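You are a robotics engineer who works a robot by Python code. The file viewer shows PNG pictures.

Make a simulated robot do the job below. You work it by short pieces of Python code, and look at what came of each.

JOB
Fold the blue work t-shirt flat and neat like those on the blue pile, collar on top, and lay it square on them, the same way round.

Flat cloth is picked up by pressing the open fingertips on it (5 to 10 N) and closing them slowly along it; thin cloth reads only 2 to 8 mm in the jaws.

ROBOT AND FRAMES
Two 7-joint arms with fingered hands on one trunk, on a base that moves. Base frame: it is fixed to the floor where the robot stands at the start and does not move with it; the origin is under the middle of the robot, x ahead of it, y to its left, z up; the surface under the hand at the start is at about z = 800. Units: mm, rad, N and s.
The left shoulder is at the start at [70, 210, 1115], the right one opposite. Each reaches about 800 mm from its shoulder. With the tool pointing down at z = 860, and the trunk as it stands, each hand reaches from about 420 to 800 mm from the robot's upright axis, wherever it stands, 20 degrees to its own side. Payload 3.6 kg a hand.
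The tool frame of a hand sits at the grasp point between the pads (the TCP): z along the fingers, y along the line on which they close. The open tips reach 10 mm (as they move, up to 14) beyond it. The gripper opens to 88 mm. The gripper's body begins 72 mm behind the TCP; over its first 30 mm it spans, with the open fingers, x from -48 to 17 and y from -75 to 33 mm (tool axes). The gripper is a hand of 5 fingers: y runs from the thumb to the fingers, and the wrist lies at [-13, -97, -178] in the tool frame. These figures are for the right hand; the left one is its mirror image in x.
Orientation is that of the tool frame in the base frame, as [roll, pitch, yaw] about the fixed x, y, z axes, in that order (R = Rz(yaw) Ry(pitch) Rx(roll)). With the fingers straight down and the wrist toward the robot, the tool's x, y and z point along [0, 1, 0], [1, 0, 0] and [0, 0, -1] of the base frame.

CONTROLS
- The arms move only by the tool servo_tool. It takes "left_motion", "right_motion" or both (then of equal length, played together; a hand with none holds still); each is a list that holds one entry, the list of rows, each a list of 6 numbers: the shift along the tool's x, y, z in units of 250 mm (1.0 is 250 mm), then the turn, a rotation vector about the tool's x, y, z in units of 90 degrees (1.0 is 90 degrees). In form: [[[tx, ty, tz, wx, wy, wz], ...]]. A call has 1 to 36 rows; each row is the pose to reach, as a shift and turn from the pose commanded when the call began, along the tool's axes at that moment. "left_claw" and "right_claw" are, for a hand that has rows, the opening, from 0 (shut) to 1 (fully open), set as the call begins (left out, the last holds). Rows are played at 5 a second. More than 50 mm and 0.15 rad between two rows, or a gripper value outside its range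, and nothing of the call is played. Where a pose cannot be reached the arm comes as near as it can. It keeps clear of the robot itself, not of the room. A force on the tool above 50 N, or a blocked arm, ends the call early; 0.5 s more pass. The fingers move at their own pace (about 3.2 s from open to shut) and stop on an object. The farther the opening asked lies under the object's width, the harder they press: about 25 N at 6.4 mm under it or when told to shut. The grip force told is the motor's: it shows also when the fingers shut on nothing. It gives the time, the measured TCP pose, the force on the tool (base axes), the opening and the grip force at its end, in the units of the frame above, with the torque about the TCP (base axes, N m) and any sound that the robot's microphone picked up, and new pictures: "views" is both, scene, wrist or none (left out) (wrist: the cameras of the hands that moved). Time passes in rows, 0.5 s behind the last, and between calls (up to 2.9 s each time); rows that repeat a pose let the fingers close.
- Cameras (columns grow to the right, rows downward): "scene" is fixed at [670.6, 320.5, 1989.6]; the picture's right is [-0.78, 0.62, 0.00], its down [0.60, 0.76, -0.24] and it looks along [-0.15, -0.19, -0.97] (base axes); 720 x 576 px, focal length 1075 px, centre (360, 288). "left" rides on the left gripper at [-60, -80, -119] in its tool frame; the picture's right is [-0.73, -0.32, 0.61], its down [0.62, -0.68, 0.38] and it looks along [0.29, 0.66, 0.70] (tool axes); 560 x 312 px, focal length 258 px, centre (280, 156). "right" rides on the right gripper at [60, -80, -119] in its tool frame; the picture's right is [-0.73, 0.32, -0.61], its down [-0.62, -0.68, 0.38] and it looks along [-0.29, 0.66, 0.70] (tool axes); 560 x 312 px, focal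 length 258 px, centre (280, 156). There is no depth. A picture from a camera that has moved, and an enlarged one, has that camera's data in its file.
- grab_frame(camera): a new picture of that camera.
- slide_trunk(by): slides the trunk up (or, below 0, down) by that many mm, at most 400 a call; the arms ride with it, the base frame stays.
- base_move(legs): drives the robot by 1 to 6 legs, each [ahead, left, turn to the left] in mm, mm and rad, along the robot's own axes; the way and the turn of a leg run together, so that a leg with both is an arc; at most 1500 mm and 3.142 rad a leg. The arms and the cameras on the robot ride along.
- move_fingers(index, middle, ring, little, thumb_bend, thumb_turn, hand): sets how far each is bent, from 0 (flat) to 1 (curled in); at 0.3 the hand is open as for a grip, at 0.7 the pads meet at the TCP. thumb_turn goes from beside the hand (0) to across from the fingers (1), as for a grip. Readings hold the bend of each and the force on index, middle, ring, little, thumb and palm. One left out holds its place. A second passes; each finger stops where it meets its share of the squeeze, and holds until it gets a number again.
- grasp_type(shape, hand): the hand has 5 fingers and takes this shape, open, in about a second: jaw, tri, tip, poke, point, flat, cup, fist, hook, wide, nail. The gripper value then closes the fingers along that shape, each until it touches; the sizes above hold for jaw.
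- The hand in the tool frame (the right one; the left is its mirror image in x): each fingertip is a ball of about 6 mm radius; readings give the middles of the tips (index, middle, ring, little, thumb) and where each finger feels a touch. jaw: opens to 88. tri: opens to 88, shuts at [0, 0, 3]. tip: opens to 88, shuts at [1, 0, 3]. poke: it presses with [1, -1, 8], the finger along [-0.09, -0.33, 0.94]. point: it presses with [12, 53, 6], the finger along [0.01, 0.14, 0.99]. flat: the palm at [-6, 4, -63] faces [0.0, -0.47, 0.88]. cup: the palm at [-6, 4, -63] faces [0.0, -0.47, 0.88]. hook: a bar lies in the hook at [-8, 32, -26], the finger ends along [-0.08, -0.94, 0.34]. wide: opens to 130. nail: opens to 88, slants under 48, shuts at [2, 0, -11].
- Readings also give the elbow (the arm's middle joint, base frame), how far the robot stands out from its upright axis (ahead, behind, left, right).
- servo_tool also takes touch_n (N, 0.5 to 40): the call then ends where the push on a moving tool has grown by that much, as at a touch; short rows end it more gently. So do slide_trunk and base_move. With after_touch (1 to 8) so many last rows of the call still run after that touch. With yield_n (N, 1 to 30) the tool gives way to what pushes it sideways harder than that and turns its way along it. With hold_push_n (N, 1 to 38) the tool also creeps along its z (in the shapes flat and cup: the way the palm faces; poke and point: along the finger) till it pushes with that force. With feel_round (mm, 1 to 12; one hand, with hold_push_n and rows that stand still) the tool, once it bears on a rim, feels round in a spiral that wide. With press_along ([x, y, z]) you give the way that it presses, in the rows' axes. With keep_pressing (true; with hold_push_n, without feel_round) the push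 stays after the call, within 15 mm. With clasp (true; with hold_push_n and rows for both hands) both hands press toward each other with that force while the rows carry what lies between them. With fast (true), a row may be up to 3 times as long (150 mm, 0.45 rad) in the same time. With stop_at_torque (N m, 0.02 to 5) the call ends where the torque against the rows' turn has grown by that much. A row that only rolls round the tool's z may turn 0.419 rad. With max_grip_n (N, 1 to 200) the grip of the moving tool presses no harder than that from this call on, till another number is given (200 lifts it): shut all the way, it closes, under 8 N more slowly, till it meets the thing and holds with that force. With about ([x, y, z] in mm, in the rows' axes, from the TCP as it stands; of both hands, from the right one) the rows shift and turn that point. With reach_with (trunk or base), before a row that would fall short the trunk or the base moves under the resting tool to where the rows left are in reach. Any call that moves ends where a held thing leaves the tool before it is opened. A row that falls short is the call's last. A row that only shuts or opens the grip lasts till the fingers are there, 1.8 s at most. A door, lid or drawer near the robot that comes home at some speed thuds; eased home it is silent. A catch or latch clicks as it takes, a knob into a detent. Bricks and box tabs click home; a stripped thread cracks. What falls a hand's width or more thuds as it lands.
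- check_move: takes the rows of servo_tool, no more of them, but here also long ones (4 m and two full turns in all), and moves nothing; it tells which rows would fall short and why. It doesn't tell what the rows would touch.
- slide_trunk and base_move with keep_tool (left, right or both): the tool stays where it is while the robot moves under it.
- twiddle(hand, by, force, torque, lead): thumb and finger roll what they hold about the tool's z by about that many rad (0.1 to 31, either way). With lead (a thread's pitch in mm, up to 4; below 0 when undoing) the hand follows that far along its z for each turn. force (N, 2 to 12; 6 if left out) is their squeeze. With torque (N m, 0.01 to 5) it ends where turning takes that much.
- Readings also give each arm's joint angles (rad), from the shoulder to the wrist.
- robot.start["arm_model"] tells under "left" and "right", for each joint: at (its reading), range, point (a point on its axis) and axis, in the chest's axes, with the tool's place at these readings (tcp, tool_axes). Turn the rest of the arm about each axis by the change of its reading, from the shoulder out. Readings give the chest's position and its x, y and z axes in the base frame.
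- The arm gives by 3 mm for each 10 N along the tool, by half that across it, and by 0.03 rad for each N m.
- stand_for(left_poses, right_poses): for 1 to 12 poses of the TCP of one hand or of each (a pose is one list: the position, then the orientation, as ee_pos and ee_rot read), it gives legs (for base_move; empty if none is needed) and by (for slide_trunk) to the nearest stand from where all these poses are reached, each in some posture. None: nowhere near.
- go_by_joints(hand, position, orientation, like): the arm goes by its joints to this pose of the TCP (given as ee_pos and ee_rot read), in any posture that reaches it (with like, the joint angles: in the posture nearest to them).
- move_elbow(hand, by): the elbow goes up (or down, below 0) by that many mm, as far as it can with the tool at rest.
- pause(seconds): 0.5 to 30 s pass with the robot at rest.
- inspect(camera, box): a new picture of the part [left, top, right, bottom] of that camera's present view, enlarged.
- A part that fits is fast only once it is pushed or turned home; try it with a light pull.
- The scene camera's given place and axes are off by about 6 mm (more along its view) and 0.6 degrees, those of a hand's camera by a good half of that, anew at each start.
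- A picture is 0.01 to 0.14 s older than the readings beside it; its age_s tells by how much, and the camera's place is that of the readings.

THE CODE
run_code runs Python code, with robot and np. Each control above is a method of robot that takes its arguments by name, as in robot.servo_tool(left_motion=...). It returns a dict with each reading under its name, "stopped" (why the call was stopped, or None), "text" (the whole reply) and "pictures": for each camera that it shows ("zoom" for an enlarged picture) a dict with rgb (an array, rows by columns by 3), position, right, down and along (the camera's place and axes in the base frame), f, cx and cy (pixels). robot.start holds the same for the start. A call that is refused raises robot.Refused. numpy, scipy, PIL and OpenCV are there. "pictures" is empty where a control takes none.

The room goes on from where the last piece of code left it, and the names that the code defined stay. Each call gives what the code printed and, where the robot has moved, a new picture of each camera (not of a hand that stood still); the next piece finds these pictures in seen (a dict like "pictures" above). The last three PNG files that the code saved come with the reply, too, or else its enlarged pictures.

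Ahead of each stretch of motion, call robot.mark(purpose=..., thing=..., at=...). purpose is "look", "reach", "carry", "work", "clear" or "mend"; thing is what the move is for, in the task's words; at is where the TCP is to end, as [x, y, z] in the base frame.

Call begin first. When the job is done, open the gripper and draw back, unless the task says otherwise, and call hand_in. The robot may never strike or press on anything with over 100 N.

Request:
begin()

```text
The code runs in /workdir/runs/start0.
clock: 0.0
left_ee_pos: [436.4, 380.3, 1060.7]
left_ee_rot: [-3.141, 0.0, 1.571]
left_force: [0.0, 0.0, 0.0]
left_ft_torque: [0.0, 0.0, 0.0]
left_finger_gap: 87.6
left_finger_force: 0.1
left_shape: jaw
left_bend: [0.3, 0.3, 0.3, 0.3, 0.3, 0.97]
left_finger forces: [0.0, 0.0, 0.0, 0.0, 0.0, 0.0]
left_fingertips: [[-5.5, 48.9, 1.9], [8.5, 49.9, 2.7], [22.8, 50.2, 0.0], [36.0, 47.9, -16.2], [0.1, -49.6, 0.6]]
left_joint angles: [0.354, 1.792, -0.051, 2.11, 1.578, -1.162, 0.565]
left_elbow: [74.0, 510.0, 1186.0]
right_ee_pos: [568.5, 6.7, 1104.6]
right_ee_rot: [-3.14, 0.002, 1.571]
right_force: [0.0, 0.0, 0.0]
right_ft_torque: [0.0, 0.0, 0.0]
right_finger_gap: 87.6
right_finger_force: 0.1
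right_shape: jaw
right_bend: [0.3, 0.3, 0.3, 0.3, 0.3, 0.97]
right_finger forces: [0.0, 0.1, 0.1, 0.0, 0.1, 0.0]
right_fingertips: [[4.9, 48.1, 2.6], [-9.0, 49.5, 3.2], [-22.6, 50.1, -0.2], [-35.5, 47.7, -16.4], [0.2, -50.0, 1.1]]
right_joint angles: [2.243, 0.237, -1.944, 1.494, -1.515, 1.206, -1.901]
right_elbow: [315.0, -256.0, 1296.0]
trunk travel left (down, up): [-650.0, 290.0]
robot x, y, heading: [2.6, 0.2, 0.001]
stands out: [630.0, 270.0, 580.0, 320.0]
chest position: [2.6, 1.6, 1114.5]
chest axes: [[1.0, 0.0, -0.0023], [0.0, 1.0, -0.0015], [0.0023, 0.0015, 1.0]]
at 0 s; pictures: scene, right, left
```

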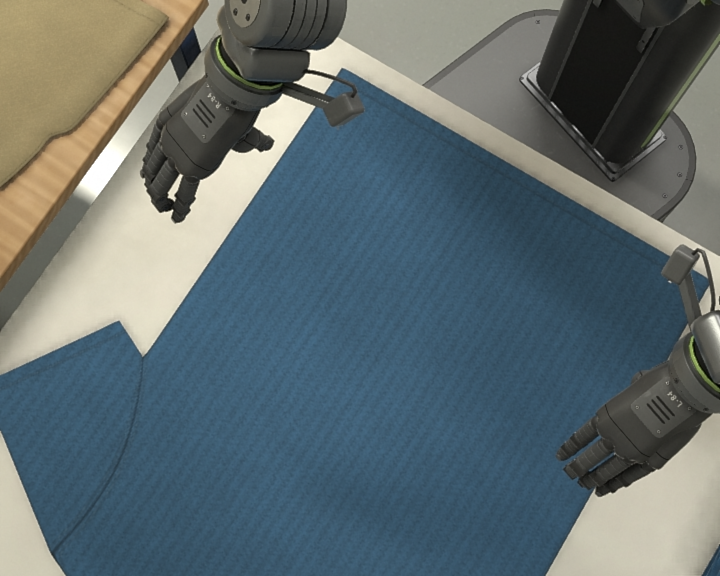

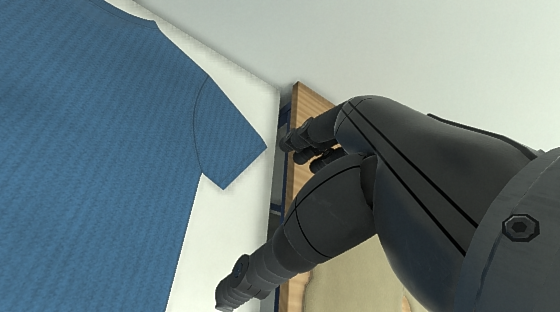

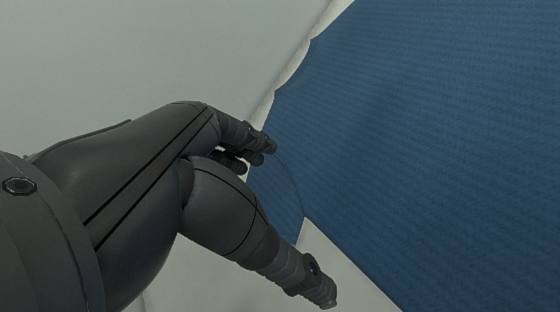

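```python
import numpy as np, cv2
from PIL import Image
st=robot.start
print(st.keys())
for k,p in st['pictures'].items():
    print(k,{a:(b if a!='rgb' else b.shape) for a,b in p.items()})
print(st['arm_model'])
def ray(p,u,v):
    return np.array(p['along'])+np.array(p['right'])*(u-p['cx'])/p['f']+np.array(p['down'])*(v-p['cy'])/p['f']
def px2w(p,u,v,z=800):
    d=ray(p,u,v); o=np.array(p['position']); return o+d*(z-o[2])/d[2]
def w2px(p,P):
    d=np.array(P,float)-np.array(p['position'])
    a=d@np.array(p['along'])
    return np.stack([p['cx']+p['f']*(d@np.array(p['right']))/a,p['cy']+p['f']*(d@np.array(p['down']))/a],-1),a
def ortho(p,z=800,xr=(100,1300),yr=(-600,1200),s=0.6,grid=100):
    # up = +x, left = +y
    H=int((xr[1]-xr[0])*s);W=int((yr[1]-yr[0])*s)
    X=xr[1]-(np.arange(H)+.5)/s;Y=yr[1]-(np.arange(W)+.5)/s
    XX,YY=np.meshgrid(X,Y,indexing='ij')
    uv,a=w2px(p,np.stack([XX,YY,np.full_like(XX,z)],-1))
    uv[a<=1]=-100
    im=cv2.remap(np.ascontiguousarray(p['rgb']),uv[...,0].astype('f4'),uv[...,1].astype('f4'),cv2.INTER_LINEAR)
    if grid:
        for x in range(int(np.ceil(xr[0]/grid)*grid),xr[1],grid):
            r=int((xr[1]-x)*s); ov=im.copy(); cv2.line(ov,(0,r),(W,r),(255,255,0),1); im=cv2.addWeighted(ov,.3,im,.7,0); cv2.putText(im,str(x),(2,r-2),0,.4,(255,0,0),1)
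        for y in range(int(np.ceil(yr[0]/grid)*grid),yr[1],grid):
            c=int((yr[1]-y)*s); ov=im.copy(); cv2.line(ov,(c,0),(c,H),(255,255,0),1); im=cv2.addWeighted(ov,.3,im,.7,0); cv2.putText(im,str(y),(c+2,12),0,.4,(255,0,0),1)
    return im
def save(im,n): Image.fromarray(im).save(n)
for k,p in st['pictures'].items(): save(ortho(p),f'o_{k}.png')
```

```text
dict_keys(['stopped', 'text', 'clock', 'left_ee_pos', 'left_ee_rot', 'left_force', 'left_ft_torque', 'left_finger_gap', 'left_finger_force', 'left_shape', 'left_bend', 'left_finger forces', 'left_fingertips', 'left_joint angles', 'left_elbow', 'right_ee_pos', 'right_ee_rot', 'right_force', 'right_ft_torque', 'right_finger_gap', 'right_finger_force', 'right_shape', 'right_bend', 'right_finger forces', 'right_fingertips', 'right_joint angles', 'right_elbow', 'trunk travel left (down, up)', 'robot x, y, heading', 'stands out', 'chest position', 'chest axes', 'pictures', 'arm_model'])
scene {'position': array([ 670.6,  320.5, 1989.6]), 'right': array([-0.7833,  0.6217,  0.    ]), 'down': array([ 0.6035,  0.7603, -0.2402]), 'along': array([-0.1493, -0.1881, -0.9707]), 'f': 1074.8, 'cx': 360.0, 'cy': 288.0, 'age_s': 0.066, 'rgb': (576, 720, 3)}
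right {'position': array([ 488.6,   66.6, 1224.6]), 'right': array([ 0.3234, -0.7252,  0.6079]), 'down': array([-0.682 , -0.624 , -0.3814]), 'along': array([ 0.6558, -0.2913, -0.6964]), 'f': 257.9, 'cx': 280.0, 'cy': 156.0, 'age_s': 0.02, 'rgb': (312, 560, 3)}
left {'position': array([ 356.1,  320.3, 1179.9]), 'right': array([-0.3231, -0.7266, -0.6064]), 'down': array([-0.6811,  0.6234, -0.3839]), 'along': array([ 0.657 ,  0.289 , -0.6963]), 'f': 257.9, 'cx': 280.0, 'cy': 156.0, 'age_s': 0.042, 'rgb': (312, 560, 3)}
{'left': {'at': [0.35395, 1.79193, -0.05114, 2.11063, 1.57708, -1.16274, 0.56618], 'range': [[-1.15192, 2.96706], [-0.40143, 2.56563], [-2.56563, 2.56563], [0.03491, 2.51327], [-2.86234, 2.86234], [-1.41372, 1.41372], [-3.00197, 3.00197]], 'point': [[67.4, 140.7, 0.5], [67.4, 208.7, 0.6], [60.4, 298.4, 19.7], [71.7, 508.2, 72.9], [163.9, 486.8, 96.7], [333.7, 389.4, 126.9], [367.0, 389.5, 83.1]], 'axis': [[0.0, -1.0, -0.0015], [0.9372, -0.0005, 0.3487], [0.0765, -0.9754, -0.2069], [0.2918, 0.2204, -0.9307], [-0.8571, 0.4921, -0.1523], [-0.4263, -0.8436, -0.3266], [-0.6056, -0.0021, 0.7958]], 'slides': [False, False, False, False, False, False, False], 'tcp': [431.4, 377.2, -50.5], 'tool_axes': [[-0.0008, 1.0, 0.002], [1.0, 0.0008, 0.0047], [0.0047, 0.002, -1.0]]}, 'right': {'at': [2.24275, 0.23754, -1.94499, 1.49418, -1.51495, 1.2055, -1.90031], 'range': [[-1.15192, 2.96706], [-0.40143, 2.56563], [-2.56563, 2.56563], [0.03491, 2.51327], [-2.86234, 2.86234], [-1.41372, 1.41372], [-3.00197, 3.00197]], 'point': [[67.4, -144.0, 0.1], [67.4, -211.9, 0.0], [137.3, -233.7, 55.8], [311.9, -258.0, 181.8], [375.6, -184.5, 190.3], [465.9, -9.4, 170.4], [499.2, -9.3, 126.6]], 'axis': [[0.0, -1.0, -0.0015], [0.6244, 0.0011, -0.7811], [0.7592, -0.2362, 0.6065], [-0.514, 0.3542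, 0.7813], [0.4562, 0.8842, -0.1007], [-0.754, 0.324, -0.5714], [0.6044, 0.0015, -0.7967]], 'slides': [False, False, False, False, False, False, False], 'tcp': [563.4, 3.5, -7.1], 'tool_axes': [[-0.0005, 1.0, 0.0015], [1.0, 0.0005, 0.0032], [0.0032, 0.0015, -1.0]]}}
at 0 s; pictures: o_scene.png, o_right.png, o_left.png
```

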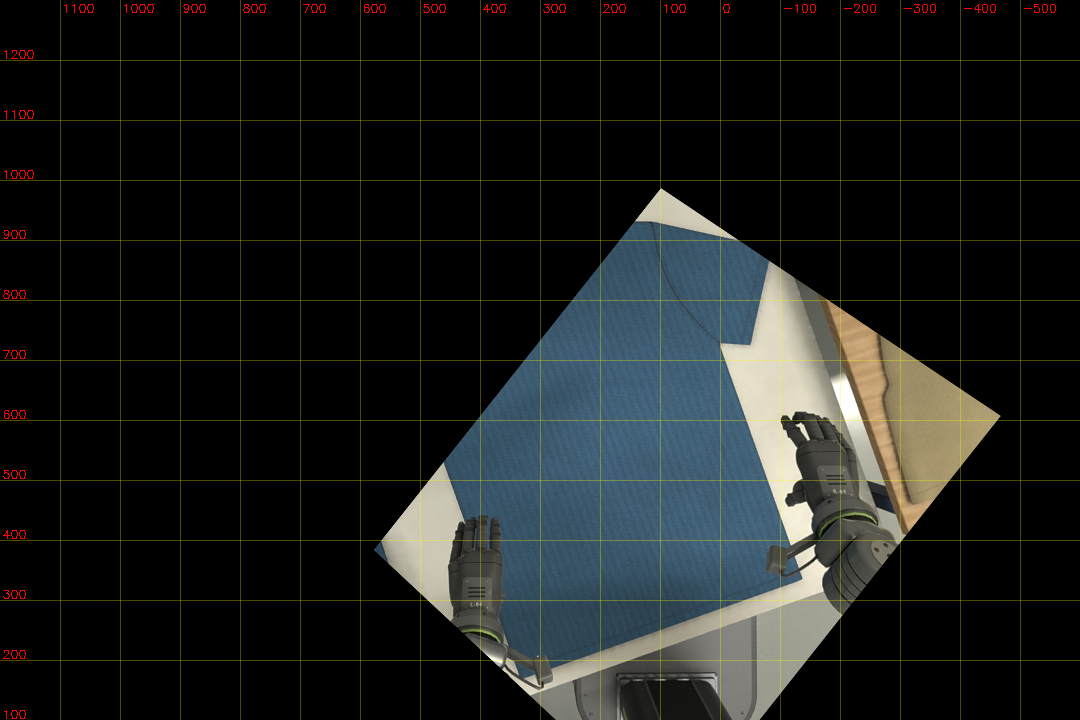

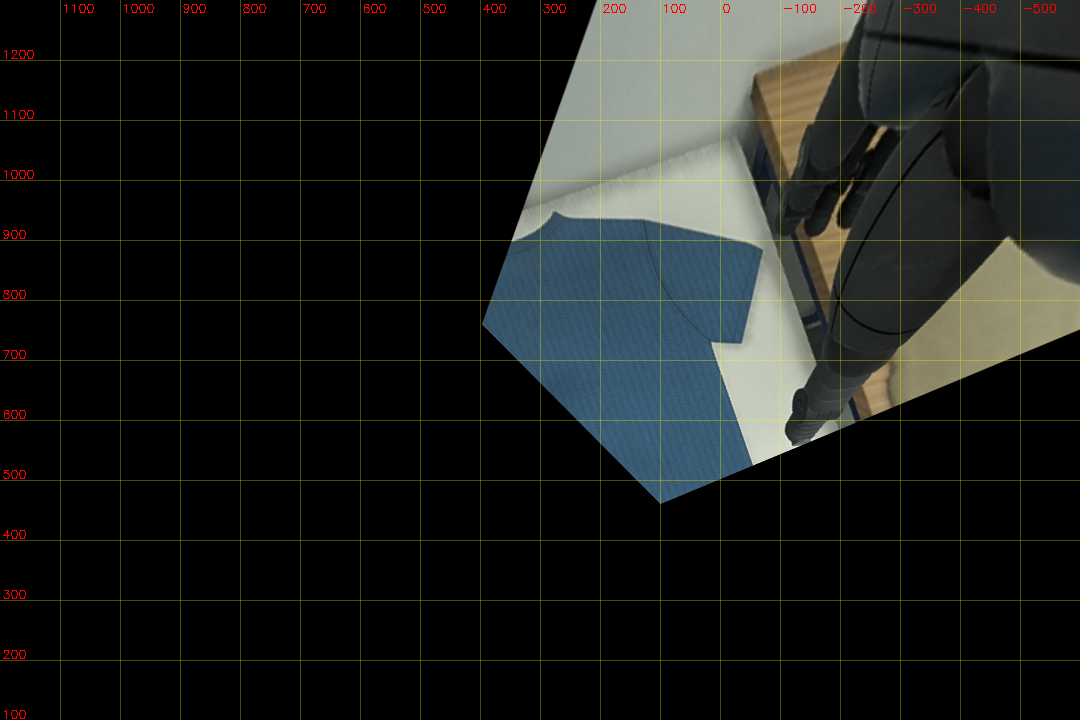

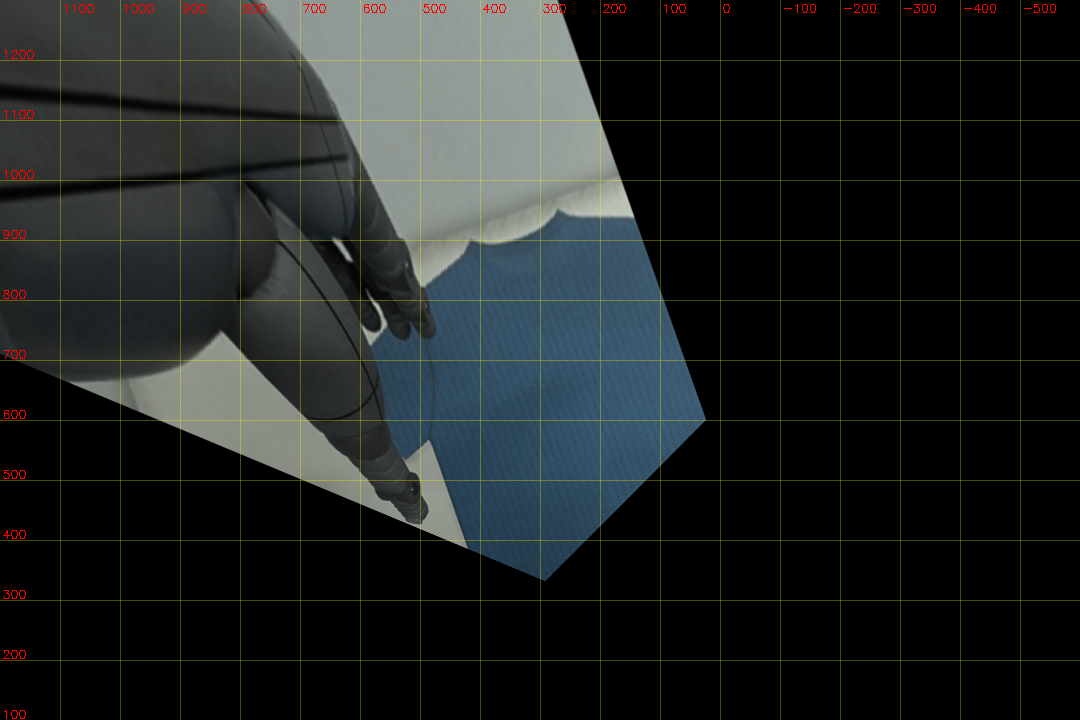

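```python
def zoom(cam,box,n):
    r=robot.inspect(camera=cam,box=box); p=r['pictures']['zoom']; save(p['rgb'],n); return p
z1=zoom('scene',[560,448,720,576],'z1.png')
z2=zoom('left',[220,0,400,140],'z2.png')
z3=zoom('right',[80,0,300,200],'z3.png')
print({a:(b if a!='rgb' else b.shape) for a,b in z1.items()})
```

```text
{'position': array([ 670.6,  320.5, 1989.6]), 'right': array([-0.7833,  0.6217,  0.    ]), 'down': array([ 0.6035,  0.7603, -0.2402]), 'along': array([-0.1493, -0.1881, -0.9707]), 'f': 4836.7, 'cx': -900.0, 'cy': -720.0, 'age_s': 0.066, 'rgb': (576, 720, 3)}
at 0 s; pictures: z1.png, z2.png, z3.png
```

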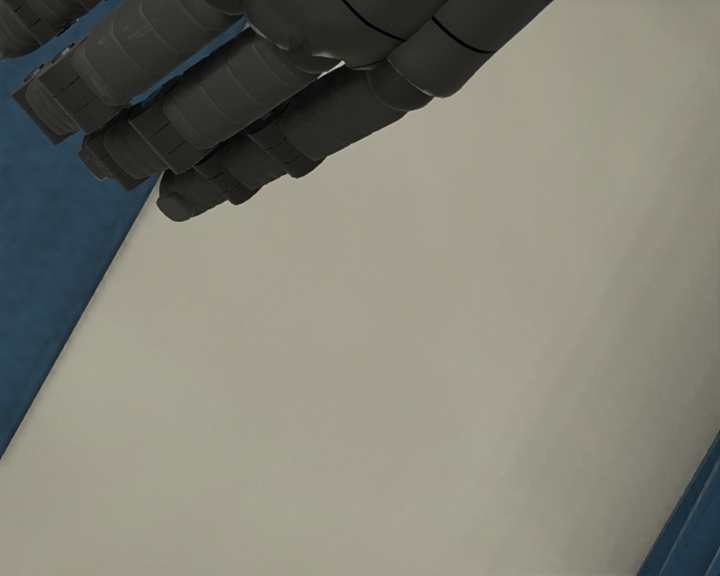

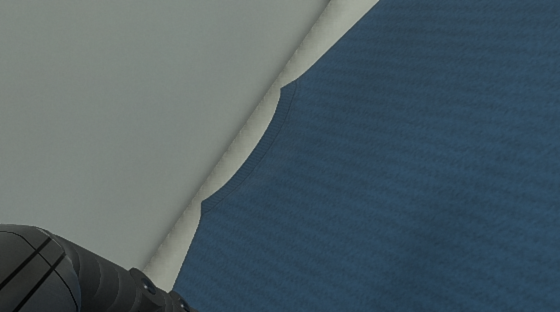

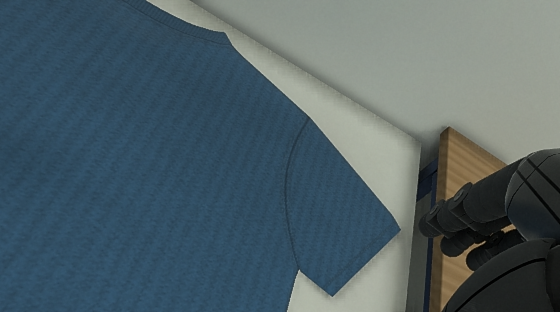

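```python
S=st['pictures']['scene'];Rp=st['pictures']['right'];Lp=st['pictures']['left']
for z in (200,250,300,350,400):
    print(z,[px2w(S,u,v,z).round()[:2] for u,v in [(521,80),(613,179),(665,137),(540,72),(610,160)]])
for n,(u,v) in dict(hemR=(342,68),hemL=(709,281),pitR=(144,357),slvR=(120,321),shR=(53,553),edgeL=(548,575),tabA=(340,39),tabB=(719,256),tabR1=(0,330),tabR2=(185,80)).items():
    print(n,px2w(S,u,v).round(1))
z1=zoom('scene',[400,0,720,256],'z1.png')
z2=zoom('scene',[0,0,400,320],'z2.png')
z3=zoom('left',[0,150,300,312],'z3.png')
```

```text
200 [array([ -72., -148.]), array([-76.,  96.]), array([-201.,   94.]), array([-109., -139.]), array([-96.,  66.])]
250 [array([ -51., -135.]), array([-55., 102.]), array([-177.,  100.]), array([ -87., -126.]), array([-74.,  73.])]
300 [array([ -30., -122.]), array([-34., 108.]), array([-152.,  107.]), array([ -65., -113.]), array([-53.,  80.])]
350 [array([ -10., -109.]), array([-14., 115.]), array([-128.,  113.]), array([ -44., -100.]), array([-31.,  87.])]
400 [array([ 11., -96.]), array([  7., 121.]), array([-104.,  119.]), array([-22., -88.]), array([-10.,  94.])]
hemR [ 335.3 -136.7  800. ]
hemL [170.3 331.3 800. ]
pitR [727.1   1.7 800. ]
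slvR [724.3 -48.7 800. ]
shR [928.4 114.6 800. ]
edgeL [526.7 462.7 800. ]
tabA [ 313.7 -168.1  800. ]
tabB [141.1 316.7 800. ]
tabR1 [ 836.5 -124.5  800. ]
tabR2 [ 492.3 -241.3  800. ]
at 0 s; pictures: z1.png, z2.png, z3.png
```

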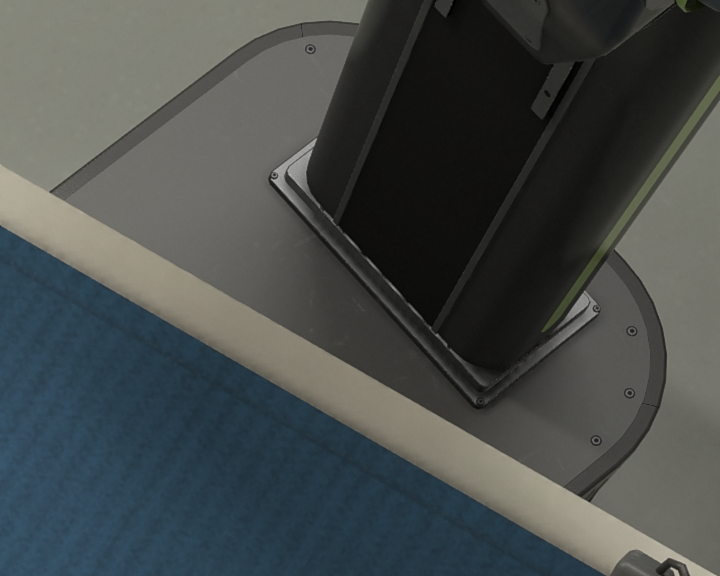

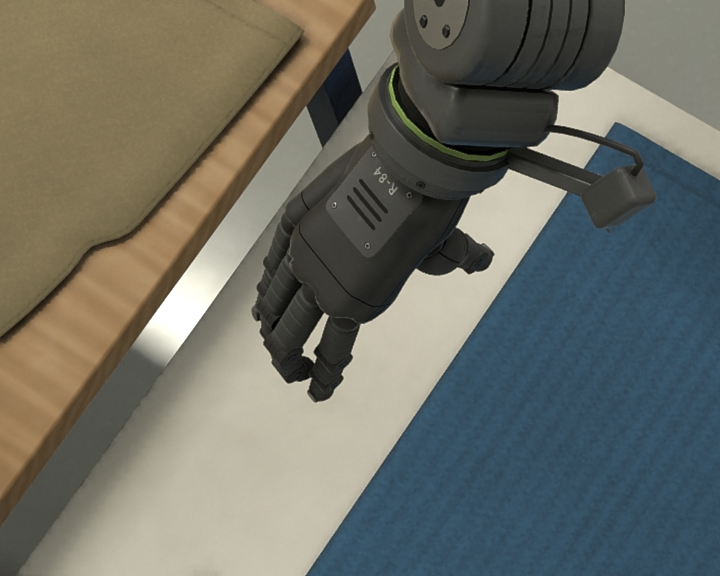

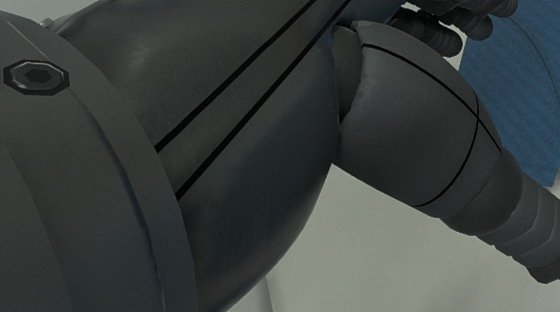

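```python
from scipy.spatial.transform import Rotation as Rot
from scipy.optimize import least_squares
AM=st['arm_model']
def fk(h,q,full=False):
    m=AM[h];R=np.eye(3);t=np.zeros(3);pts=[];axs=[]
    for i in range(7):
        a=np.array(m['axis'][i]);a=a/np.linalg.norm(a);p=np.array(m['point'][i])
        pts.append(R@p+t);axs.append(R@a)
        th=q[i]-m['at'][i];K=np.array([[0,-a[2],a[1]],[a[2],0,-a[0]],[-a[1],a[0],0]])
        Ri=np.eye(3)+np.sin(th)*K+(1-np.cos(th))*K@K
        t=R@(p-Ri@p)+t;R=R@Ri
    P=R@np.array(m['tcp'])+t;T=R@np.array(m['tool_axes']).T
    return (P,T,np.array(pts),np.array(axs)) if full else (P,T)
def ik(h,P,T,q0,it=80,margin=0.04):
    lo=np.array(AM[h]['range'])[:,0]+margin;hi=np.array(AM[h]['range'])[:,1]-margin
    q=np.clip(np.array(q0,float),lo,hi)
    for k in range(it):
        p,t,pts,axs=fk(h,q,True)
        e=np.r_[(P-p)/300,Rot.from_matrix(T@t.T).as_rotvec()]
        if np.linalg.norm(e)<1e-3: break
        J=np.r_[np.cross(axs,p-pts).T/300,axs.T]
        free=np.ones(7,bool)
        for _ in range(3):
            Jf=J*free
            dq=Jf.T@np.linalg.solve(Jf@Jf.T+1e-3*np.eye(6),e)
            bad=((q<=lo+1e-9)&(dq<0))|((q>=hi-1e-9)&(dq>0))
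            if not bad.any():break
            free&=~bad
        n=np.abs(dq).max()
        if n>.3:dq*=.3/n
        q=np.clip(q+dq,lo,hi)
    return q,np.linalg.norm(e),pts
def Rdown(yaw): # yaw = heading of tool y
    c,s=np.cos(yaw),np.sin(yaw)
    return np.array([[-s,c,0],[c,s,0],[0,0,-1.]])
qL0=np.array(st['left_joint angles']);qR0=np.array(st['right_joint angles'])
import time;t0=time.time()
for cz in (1114,):
  for yaw in (-90,-45,0,45,90):
    print('chest',cz,'yaw',yaw,'left hand; cols y=-300..700')
    for x in range(900,99,-100):
        s=''
        for y in range(-300,701,100):
            ok=False
            for q0 in (qL0,np.array([1.2,.6,0.5,1.4,1.5,-.8,1.0]),np.array([.8,1.,-.5,1.4,0,-.5,0])):
                q,e,pts=ik('left',np.array([x,y,805-cz]),Rdown(np.radians(yaw)),q0,40)
                if e<5e-3: ok=True;break
            s+=' #' if ok else ' .'
        print(x,s)
print(time.time()-t0)
```

```text
chest 1114 yaw -90 left hand; cols y=-300..700
900  . . . . . . . . . . .
800  . . . . . . . . . . .
700  . . . . . . . . . . .
600  . . # # # # # . . . .
500  . # # # # # # # . . .
400  # # # # # # # # # . .
300  # # # # # # # # # . .
200  # # # . . . # # # # .
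100  . # # . . . . # # # .
chest 1114 yaw -45 left hand; cols y=-300..700
900  . . . . . . . . . . .
800  . . . . . . . . . . .
700  . . . # # # . . . . .
600  . # # # # # # # . . .
500  . # # # # # # # # . .
400  . # # # # # # # # # .
300  . # # # . . # # # # .
200  . . # . . . . # # # .
100  . . # . . . . # # # .
chest 1114 yaw 0 left hand; cols y=-300..700
900  . . . . . . . . . . .
800  . . . . . . . . . . .
700  . . . # # # # # . . .
600  . . # # # # # # # . .
500  . # # # # # # # # # .
400  . # # # # # # # # # #
300  . . # # . . . # # # #
200  . . . . . . . . # # #
100  . . . . . . . # # # #
chest 1114 yaw 45 left hand; cols y=-300..700
900  . . . . . . . . . . .
800  . . . . . . . . . . .
700  . . . . # # # # . . .
600  . . . # # # # # # # .
500  . . . # # # # # # # #
400  . . . # # # . # # # #
300  . . . . . . . . # # #
200  . . . . . . . . # # #
100  . . . . . . . . # # #
chest 1114 yaw 90 left hand; cols y=-300..700
900  . . . . . . . . . . .
800  . . . . . . . . . . .
700  . . . . . . . . . . .
600  . . . . . # # # # . .
500  . . . . # # . # # # #
400  . . . . . . # # # # #
300  . . . . . . . # # # #
200  . . . . . . . . # # #
100  . . . . . . . . . # #
23.813432216644287
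at 0 s; pictures: none, as the robot has not moved
```

```python
from scipy.spatial.transform import Slerp
TH=0.339
U=np.array([np.cos(TH),np.sin(TH),0]);V=np.array([-np.sin(TH),np.cos(TH),0]);Z=np.array([0,0,1.])
def W(u,v,z): return U*u+V*v+Z*z
def T_(P): P=np.array(P); return np.array([P@U,P@V,P[2]]) if P.ndim==1 else np.stack([P@U,P@V,P[:,2]],-1)
last=st
def pose(h,r=None):
    r=r or last
    return np.array(r[h+'_ee_pos'],float),Rot.from_euler('xyz',r[h+'_ee_rot']).as_matrix()
def to_rows(h,poses,base=None):
    P0,R0=base or pose(h)
    return [list(map(float,np.r_[R0.T@(P-P0)/250,Rot.from_matrix(R0.T@R).as_rotvec()/(np.pi/2)])) for P,R in poses]
def ease(n,a=.25):
    # trapezoid speed profile, n rows
    t=(np.arange(n)+.5)/n; w=np.minimum(1,np.minimum(t,1-t)/a+.15); return np.cumsum(w)/w.sum()
def line(A,B,n=None,step=40,rstep=.12):
    (P0,R0),(P1,R1)=A,B
    rv=Rot.from_matrix(R0.T@R1).as_rotvec()
    if n is None: n=max(2,int(np.ceil(1.2*max(np.linalg.norm(P1-P0)/step,np.linalg.norm(rv)/rstep))))
    return [(P0+(P1-P0)*s,R0@Rot.from_rotvec(rv*s).as_matrix()) for s in ease(n)]
def show(r,keys=('ee_pos','force','finger_gap','finger_force')):
    print('t',r.get('clock'),'stopped:',r.get('stopped'))
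    for h in('left','right'):
        P,R=pose(h,r)
        print(h,'uvz',T_(P).round(1),'ydir',T_(R[:,1]).round(2),'zdir',T_(R[:,2]).round(2),'F',r[h+'_force'],'gap',r[h+'_finger_gap'],'gf',r[h+'_finger_force'])
goal=(np.array([215,560,1130.]),Rdown(np.radians(80)))
rows=to_rows('left',line(pose('left'),goal))
print(len(rows));print(robot.check_move(left_motion=[rows])['text'])
```

```text
14
every row is in reach
left fingertips at the last pose, as now bent (base frame): [[227.0, 606.0, 1129.0], [213.0, 610.0, 1128.0], [199.0, 612.0, 1130.0], [186.0, 612.0, 1146.0], [205.0, 510.0, 1129.0]]
at 0 s; pictures: scene
```

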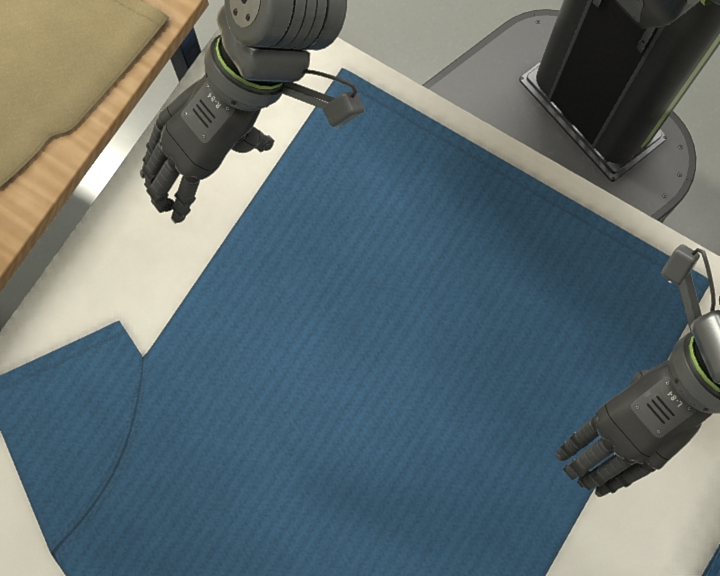

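```python
robot.mark(purpose="look",thing="blue pile",at=[215,560,1130])
last=robot.servo_tool(left_motion=[rows],views='both');show(last)
Lp2=last['pictures']['left'];S2=last['pictures']['scene']
def orthoT(p,z=800,ur=(150,1100),vr=(-500,900),s=0.75,grid=100):
    H=int((ur[1]-ur[0])*s);Wd=int((vr[1]-vr[0])*s)
    X=ur[1]-(np.arange(H)+.5)/s;Y=vr[1]-(np.arange(Wd)+.5)/s
    XX,YY=np.meshgrid(X,Y,indexing='ij')
    uv,a=w2px(p,XX[...,None]*U+YY[...,None]*V+z*Z)
    uv[a<=1]=-100
    im=cv2.remap(np.ascontiguousarray(p['rgb']),uv[...,0].astype('f4')-.5,uv[...,1].astype('f4')-.5,cv2.INTER_LINEAR)
    if grid:
        ov=im.copy()
        us=range(int(np.ceil(ur[0]/grid)*grid),ur[1],grid);vs=range(int(np.ceil(vr[0]/grid)*grid),vr[1],grid)
        for x in us: r=int((ur[1]-x)*s); cv2.line(ov,(0,r),(Wd,r),(255,255,0),1)
        for y in vs: c=int((vr[1]-y)*s); cv2.line(ov,(c,0),(c,H),(255,255,0),1)
        im=cv2.addWeighted(ov,.2,im,.8,0)
        for x in us: cv2.putText(im,str(x),(2,int((ur[1]-x)*s)-2),0,.4,(255,0,0),1)
        for y in vs: cv2.putText(im,str(y),(int((vr[1]-y)*s)+2,12),0,.4,(255,0,0),1)
    return im
save(orthoT(Lp2),'o_left.png')
```

```text
t 4.0 stopped: None
left uvz [ 386.7  456.5 1130.6] ydir [ 0.49  0.87 -0.  ] zdir [-0. -0. -1.] F [0.4, 0.0, -0.2] gap 87.6 gf 0.2
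right uvz [ 538.1 -183.2 1104.9] ydir [ 0.94 -0.33 -0.  ] zdir [-0. -0. -1.] F [-0.2, 0.4, 0.2] gap 87.6 gf 0.2
at 4 s; pictures: scene, left, o_left.png
```

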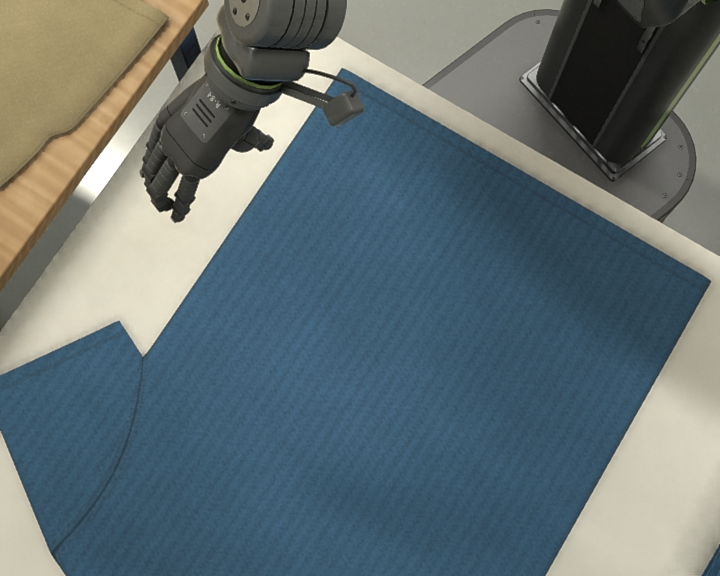

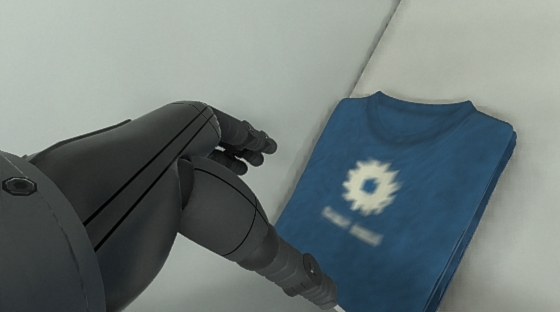

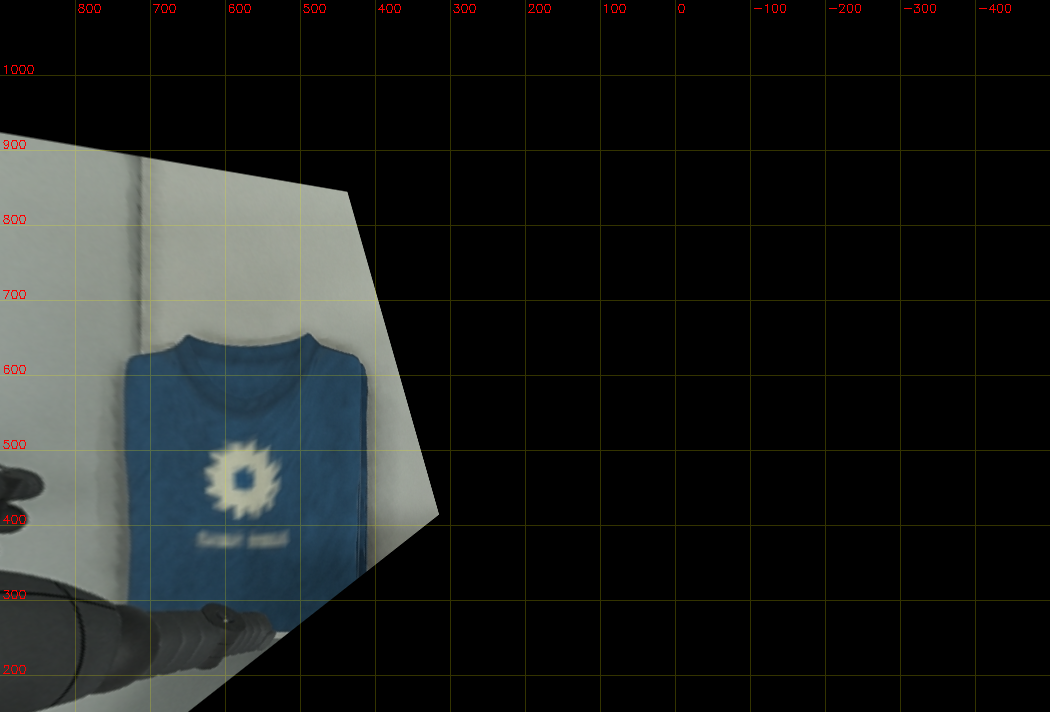

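```python
pa=zoom('left',[260,80,540,236],'z1.png')
pb=zoom('left',[260,156,540,312],'z2.png')
pc=zoom('left',[400,200,540,312],'z3.png')
print({a:(b if a!='rgb' else b.shape) for a,b in pa.items()}, T_(pa['position']))
```

```text
{'position': array([ 257.9,  470. , 1249.8]), 'right': array([ 0.659 , -0.4427, -0.608 ]), 'down': array([-0.7316, -0.5649, -0.3816]), 'along': array([-0.1745,  0.6963, -0.6963]), 'f': 515.8, 'cx': 40.0, 'cy': 152.0, 'age_s': 0.047, 'rgb': (312, 560, 3)} [ 399.5180733   357.48806849 1249.8       ]
at 4 s; pictures: z1.png, z2.png, z3.png
```

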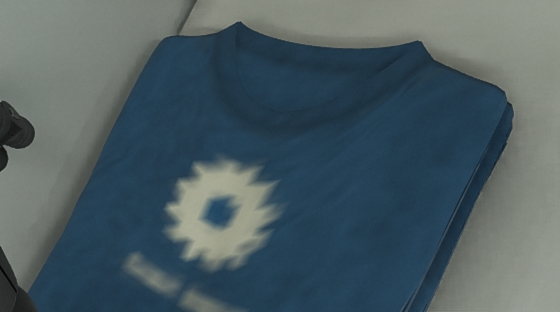

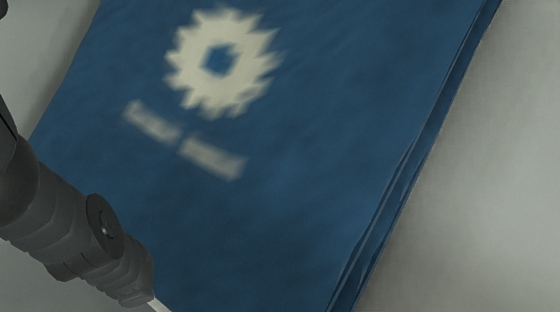

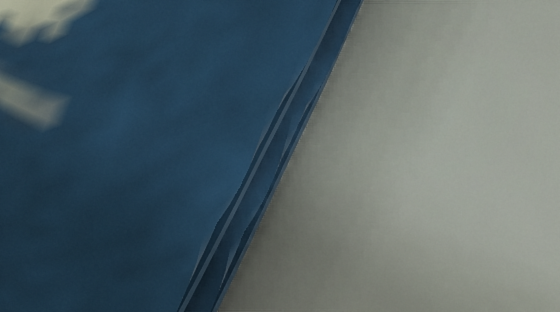

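```python
def bluemask(rgb):
    f=cv2.GaussianBlur(rgb.astype('f4'),(0,0),0.7)
    return ((f[...,2]-f[...,0])/(f.sum(-1)+20)>0.11)
def outline(p,z=800,eps=1.5,minA=400):
    m=bluemask(p['rgb']).astype('u1')
    cs,_=cv2.findContours(m,cv2.RETR_EXTERNAL,cv2.CHAIN_APPROX_NONE)
    out=[]
    for c in cs:
        if cv2.contourArea(c)<minA: continue
        a=cv2.approxPolyDP(c,eps,True)[:,0]
        out.append([(tuple(int(k) for k in q),tuple(float(k) for k in T_(px2w(p,q[0]+.5,q[1]+.5,z))[:2].round(0))) for q in a])
    return out
for n,p in dict(scene=S2,rightzoom=robot.inspect(camera='right',box=[0,0,336,187])['pictures']['zoom'],right=Rp,left=Lp).items():
    print(n)
    for o in outline(p): print('  ',[b for a,b in o])
for z in (800,825,850):
    print('pile',z)
    for p in (pa,pb):
        for o in outline(p,z): print('  ',[b for a,b in o])
# predicted right fingertips in scene
P,R=pose('right')
im=robot.inspect(camera='scene',box=[120,100,300,244])['pictures']['zoom'];rgb=im['rgb'].copy()
for t in last['right_fingertips']:
    uv,_=w2px(im,P+R@np.array(t));cv2.circle(rgb,tuple(uv.astype(int)),3,(255,0,0),-1);print(uv)
save(rgb,'z1.png')
```

```text
scene
   [(272.0, 256.0), (271.0, -220.0), (273.0, -238.0), (281.0, -238.0), (279.0, -218.0), (281.0, -212.0), (300.0, -189.0), (304.0, -188.0), (330.0, -198.0), (341.0, -208.0), (341.0, -215.0), (329.0, -234.0), (333.0, -238.0), (677.0, -238.0), (689.0, -241.0), (670.0, -286.0), (672.0, -289.0), (790.0, -363.0), (837.0, -328.0), (839.0, -321.0), (909.0, -210.0), (924.0, -174.0), (654.0, 257.0)]
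rightzoom
   [(984.0, -421.0), (950.0, -400.0), (937.0, -403.0), (914.0, -389.0), (882.0, -390.0), (912.0, -413.0), (910.0, -417.0), (877.0, -418.0), (898.0, -422.0)]
   [(847.0, 120.0), (589.0, -3.0), (663.0, -227.0), (685.0, -227.0), (694.0, -230.0), (677.0, -268.0), (681.0, -281.0), (807.0, -360.0), (828.0, -339.0), (915.0, -201.0), (967.0, -70.0), (982.0, -56.0), (962.0, -19.0), (958.0, 14.0), (960.0, 28.0)]
right
   [(847.0, 120.0), (467.0, -60.0), (476.0, -225.0), (690.0, -227.0), (695.0, -230.0), (677.0, -276.0), (806.0, -358.0), (813.0, -354.0), (906.0, -214.0), (966.0, -67.0), (979.0, -56.0), (959.0, -15.0), (960.0, 29.0)]
left
   [(923.0, -175.0), (961.0, -69.0), (975.0, -59.0), (959.0, -29.0), (952.0, 27.0), (959.0, 67.0), (976.0, 93.0), (962.0, 106.0), (929.0, 190.0), (867.0, 195.0), (855.0, 202.0), (857.0, 222.0), (883.0, 230.0), (885.0, 237.0), (866.0, 249.0), (872.0, 263.0), (889.0, 273.0), (873.0, 302.0), (858.0, 309.0), (806.0, 312.0), (754.0, 326.0), (702.0, 326.0), (688.0, 322.0), (680.0, 315.0), (696.0, 274.0), (695.0, 267.0), (502.0, 267.0), (409.0, 164.0), (573.0, -176.0)]
pile 800
   [(614.0, 417.0), (617.0, 420.0), (623.0, 424.0), (626.0, 428.0), (639.0, 471.0), (654.0, 486.0), (655.0, 489.0), (649.0, 499.0), (643.0, 515.0), (637.0, 558.0), (640.0, 609.0), (646.0, 635.0), (652.0, 646.0), (651.0, 651.0), (634.0, 670.0), (622.0, 725.0), (612.0, 731.0), (572.0, 734.0), (368.0, 724.0), (293.0, 728.0), (286.0, 705.0), (369.0, 558.0), (370.0, 570.0), (380.0, 571.0), (388.0, 566.0), (389.0, 527.0), (391.0, 519.0), (453.0, 410.0), (536.0, 412.0), (584.0, 410.0), (597.0, 411.0), (609.0, 414.0)]
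   [(471.0, 731.0), (368.0, 724.0), (295.0, 729.0), (286.0, 705.0), (286.0, 634.0), (295.0, 624.0), (296.0, 611.0), (292.0, 599.0), (284.0, 585.0), (285.0, 563.0), (283.0, 550.0), (279.0, 544.0), (259.0, 533.0), (258.0, 514.0), (338.0, 411.0), (466.0, 410.0), (536.0, 412.0), (577.0, 410.0)]
pile 825
   [(602.0, 413.0), (605.0, 417.0), (610.0, 420.0), (613.0, 424.0), (625.0, 465.0), (640.0, 479.0), (641.0, 482.0), (635.0, 491.0), (630.0, 507.0), (624.0, 547.0), (626.0, 595.0), (633.0, 620.0), (638.0, 630.0), (637.0, 635.0), (621.0, 653.0), (610.0, 705.0), (600.0, 710.0), (563.0, 713.0), (370.0, 704.0), (299.0, 707.0), (292.0, 685.0), (370.0, 547.0), (372.0, 558.0), (381.0, 559.0), (389.0, 554.0), (390.0, 518.0), (391.0, 510.0), (450.0, 408.0), (528.0, 409.0), (574.0, 407.0), (586.0, 408.0), (598.0, 411.0)]
   [(467.0, 710.0), (370.0, 704.0), (301.0, 709.0), (292.0, 685.0), (293.0, 619.0), (301.0, 609.0), (301.0, 597.0), (298.0, 585.0), (290.0, 572.0), (291.0, 552.0), (289.0, 539.0), (286.0, 534.0), (267.0, 523.0), (266.0, 505.0), (342.0, 408.0), (462.0, 408.0), (528.0, 409.0), (567.0, 408.0)]
pile 850
   [(590.0, 410.0), (593.0, 413.0), (598.0, 416.0), (601.0, 420.0), (612.0, 458.0), (626.0, 472.0), (627.0, 475.0), (621.0, 484.0), (616.0, 498.0), (611.0, 535.0), (613.0, 581.0), (619.0, 605.0), (624.0, 614.0), (623.0, 619.0), (608.0, 635.0), (597.0, 684.0), (588.0, 689.0), (553.0, 692.0), (372.0, 684.0), (305.0, 687.0), (298.0, 666.0), (372.0, 536.0), (373.0, 546.0), (382.0, 547.0), (390.0, 543.0), (390.0, 509.0), (392.0, 501.0), (447.0, 405.0), (521.0, 406.0), (563.0, 404.0), (575.0, 405.0), (586.0, 408.0)]
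   [(463.0, 689.0), (372.0, 684.0), (307.0, 688.0), (298.0, 666.0), (299.0, 604.0), (307.0, 594.0), (307.0, 583.0), (304.0, 572.0), (297.0, 560.0), (298.0, 540.0), (296.0, 528.0), (293.0, 524.0), (275.0, 513.0), (274.0, 496.0), (345.0, 405.0), (458.0, 405.0), (521.0, 406.0), (557.0, 405.0)]
[264.95239078 498.32408287]
[222.16725219 454.85171023]
[180.20495788 404.67974114]
[140.35983401 328.88871247]
[612.68730997 213.55571458]
at 4 s; pictures: z1.png
```

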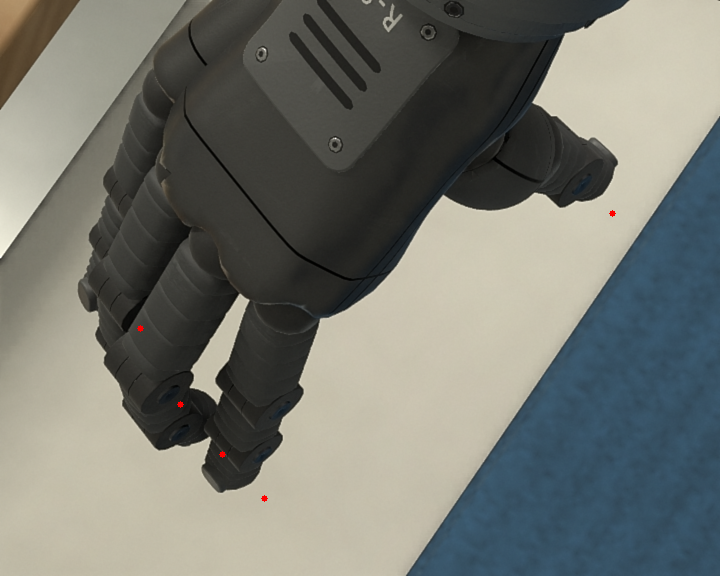

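```python
SC_OFF=W(5,11,0)
def fixS(p):
    q=dict(p);q['position']=np.array(p['position'])+SC_OFF;return q
def fkb(h,Q):
    m=AM[h];N=len(Q);R=np.tile(np.eye(3),(N,1,1));t=np.zeros((N,3));pts=[];axs=[]
    for i in range(7):
        a=np.array(m['axis'][i]);a=a/np.linalg.norm(a);p=np.array(m['point'][i])
        pts.append(R@p+t);axs.append(R@a)
        th=(Q[:,i]-m['at'][i])[:,None,None];K=np.array([[0,-a[2],a[1]],[a[2],0,-a[0]],[-a[1],a[0],0]])
        Ri=np.eye(3)+np.sin(th)*K+(1-np.cos(th))*(K@K)
        t=np.einsum('nij,nj->ni',R,p-Ri@p)+t;R=R@Ri
    return R@np.array(m['tcp'])+t,R@np.array(m['tool_axes']).T,np.stack(pts,1),np.stack(axs,1)
def ikb(h,P,T,Q,it=40,margin=.06):
    lo=np.array(AM[h]['range'])[:,0]+margin;hi=np.array(AM[h]['range'])[:,1]-margin
    Q=np.clip(np.array(np.broadcast_to(Q,(len(P),7)),float),lo,hi)
    E=np.ones(len(P));act=np.arange(len(P));PT=np.zeros((len(P),7,3))
    for k in range(it):
        q=Q[act];p,t,pts,axs=fkb(h,q);PT[act]=pts
        e=np.c_[(P[act]-p)/300,Rot.from_matrix(T[act]@t.transpose(0,2,1)).as_rotvec()]
        E[act]=np.linalg.norm(e,axis=1)
        J=np.concatenate([np.cross(axs,p[:,None]-pts)/300,axs],2).transpose(0,2,1)
        free=np.ones((len(q),7),bool)
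        for _ in range(2):
            Jf=J*free[:,None]
            dq=np.einsum('nij,ni->nj',Jf,np.linalg.solve(Jf@Jf.transpose(0,2,1)+1e-3*np.eye(6),e[...,None])[...,0])
            free&=~(((q<=lo+1e-9)&(dq<0))|((q>=hi-1e-9)&(dq>0)))
        dq*=np.minimum(1,.3/(np.abs(dq).max(1)+1e-9))[:,None]
        Q[act]=np.clip(q+dq,lo,hi);act=act[E[act]>1e-3]
        if not len(act):break
    return Q,E,PT
# reach map of left hand (robot frame; right is mirror) over x,y,dz,yaw
xs=np.arange(100,851,25);ys=np.arange(-450,801,25);dzs=[-430,-370,-310,-250,-190,-130,-70,-10,50];yaws=np.arange(-150,91,15)
t0=time.time()
RM={}
XX,YY=np.meshgrid(xs,ys,indexing='ij')
for dz in dzs:
  for yw in yaws:
    P=np.c_[XX.ravel(),YY.ravel(),np.full(XX.size,dz)].astype(float);T=np.tile(Rdown(np.radians(yw)),(len(P),1,1))
    wr=P+T[0]@np.array([13,-97,-178.]);near=np.linalg.norm(wr-np.array([67,209,0]),axis=1)<610
    ok=np.zeros(len(P),bool)
    idx=np.where(near)[0]
    if len(idx):
        Q,E,PT=ikb('left',P[idx],T[idx],qL0,30);ok[idx]=E<5e-3
    RM[dz,yw]=ok.reshape(XX.shape)
  print(dz,time.time()-t0)
  if time.time()-t0>100:break
```

```text
-430 3.293612480163574
-370 7.052213907241821
-310 11.60187554359436
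-250 15.916635513305664
-190 19.93322443962097
-130 24.068244218826294
-70 27.724536895751953
-10 31.97893238067627
50 35.10358762741089
at 4 s; pictures: none, as the robot has not moved
```

```python
from scipy.ndimage import distance_transform_edt as edt, map_coordinates as mc
SD={}
for k,m in RM.items():
    m=m.copy()
    # assumed keep-out near the chest (for the wrist and the TCP)
    T=Rdown(np.radians(k[1]));w=T@np.array([13,-97,-178.])
    for ox,oy in ((0,0),(w[0],w[1])):
        m&=~((XX+ox<210)&(np.abs(YY+oy)<260))
    mp=np.pad(m,1)
    SD[k]=((edt(mp)-edt(~mp))*25)[1:-1,1:-1]
SDA=np.array([[SD[d,y] for y in yaws] for d in dzs])
def margin(h,pts,yawT,st_):
    # pts (n,3) in table frame, yawT deg heading of tool y from u; st_ (m,4): u0,v0,head(deg),chest z
    pts=np.array(pts,float);a=np.radians(st_[:,2])[:,None]
    du=pts[None,:,0]-st_[:,0:1];dv=pts[None,:,1]-st_[:,1:2]
    x=du*np.cos(a)+dv*np.sin(a);y=-du*np.sin(a)+dv*np.cos(a);yw=(yawT-st_[:,2:3])+0*x;dz=pts[None,:,2]-st_[:,3:4]
    if h=='right': y=-y;yw=-yw
    c=[np.clip((dz+430)/60,0,8),(yw+150)/15,(x-100)/25,(y+450)/25]
    return mc(SDA,c,order=1,mode='constant',cval=-200).min(1)
G=np.array([(u,v,hd,cz) for u in range(0,221,20) for v in range(-300,601,25) for hd in range(-75,76,5) for cz in (1000,1060,1114,1170,1230)],float)
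a=np.radians(G[:,2]);G=G[G[:,0]+115*np.abs(np.sin(a))-10*np.cos(a)<=205]
def arc(u,v0,v1,h,n=5): return [(u,(v0+v1)/2-(v1-v0)/2*np.cos(t),805+h*np.sin(t)) for t in np.linspace(0,np.pi,n)]
def search(name,near,far,top=3):
    print(name)
    res=[]
    for hn,hf in (('right','left'),('left','right')):
        for yn in (-90,90):
            for yf in (-90,90):
                m=np.minimum(margin(hn,near,yn,G),margin(hf,far,yf,G));i=np.argmax(m);res.append((round(m[i]),'near',hn,yn,'far',hf,yf,G[i]))
    for r in sorted(res,key=lambda r:-r[0])[:top]:print('  ',r)
search('a right',arc(320,-210,-40,85),arc(790,-330,80,200))
search('a left',arc(320,250,80,85),arc(790,370,-40,200))
for un,uf in ((320,900),(350,870),(380,840)):
    search(f'b {un} {uf}',arc(un,-120,330,330),arc(uf,-120,330,330))
```

```text
a right
   (-49, 'near', 'right', 90, 'far', 'left', -90, array([  80.,   25.,  -60., 1170.]))
   (-49, 'near', 'left', -90, 'far', 'right', 90, array([  80., -275.,   60., 1170.]))
   (-200, 'near', 'right', -90, 'far', 'left', -90, array([   0., -300.,  -75., 1000.]))
a left
   (-46, 'near', 'left', -90, 'far', 'right', 90, array([ 100.,    0.,   60., 1230.]))
   (-50, 'near', 'right', 90, 'far', 'left', -90, array([ 100.,  325.,  -60., 1230.]))
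   (-200, 'near', 'right', -90, 'far', 'left', -90, array([   0., -300.,  -75., 1000.]))
b 320 900
   (-164, 'near', 'right', 90, 'far', 'left', -90, array([ 100.,  325.,  -60., 1170.]))
   (-166, 'near', 'left', -90, 'far', 'right', 90, array([  80., -100.,   60., 1170.]))
   (-200, 'near', 'right', -90, 'far', 'left', -90, array([   0., -300.,  -75., 1000.]))
b 350 870
   (-135, 'near', 'left', -90, 'far', 'right', 90, array([ 100., -100.,   60., 1170.]))
   (-141, 'near', 'right', 90, 'far', 'left', -90, array([  80.,  300.,  -60., 1170.]))
   (-200, 'near', 'right', -90, 'far', 'left', -90, array([   0., -300.,  -75., 1000.]))
b 380 840
   (-116, 'near', 'right', 90, 'far', 'left', -90, array([ 100.,  300.,  -60., 1230.]))
   (-121, 'near', 'left', -90, 'far', 'right', 90, array([ 100., -100.,   60., 1230.]))
   (-200, 'near', 'right', -90, 'far', 'left', -90, array([   0., -300.,  -75., 1000.]))
at 4 s; pictures: none, as the robot has not moved
```

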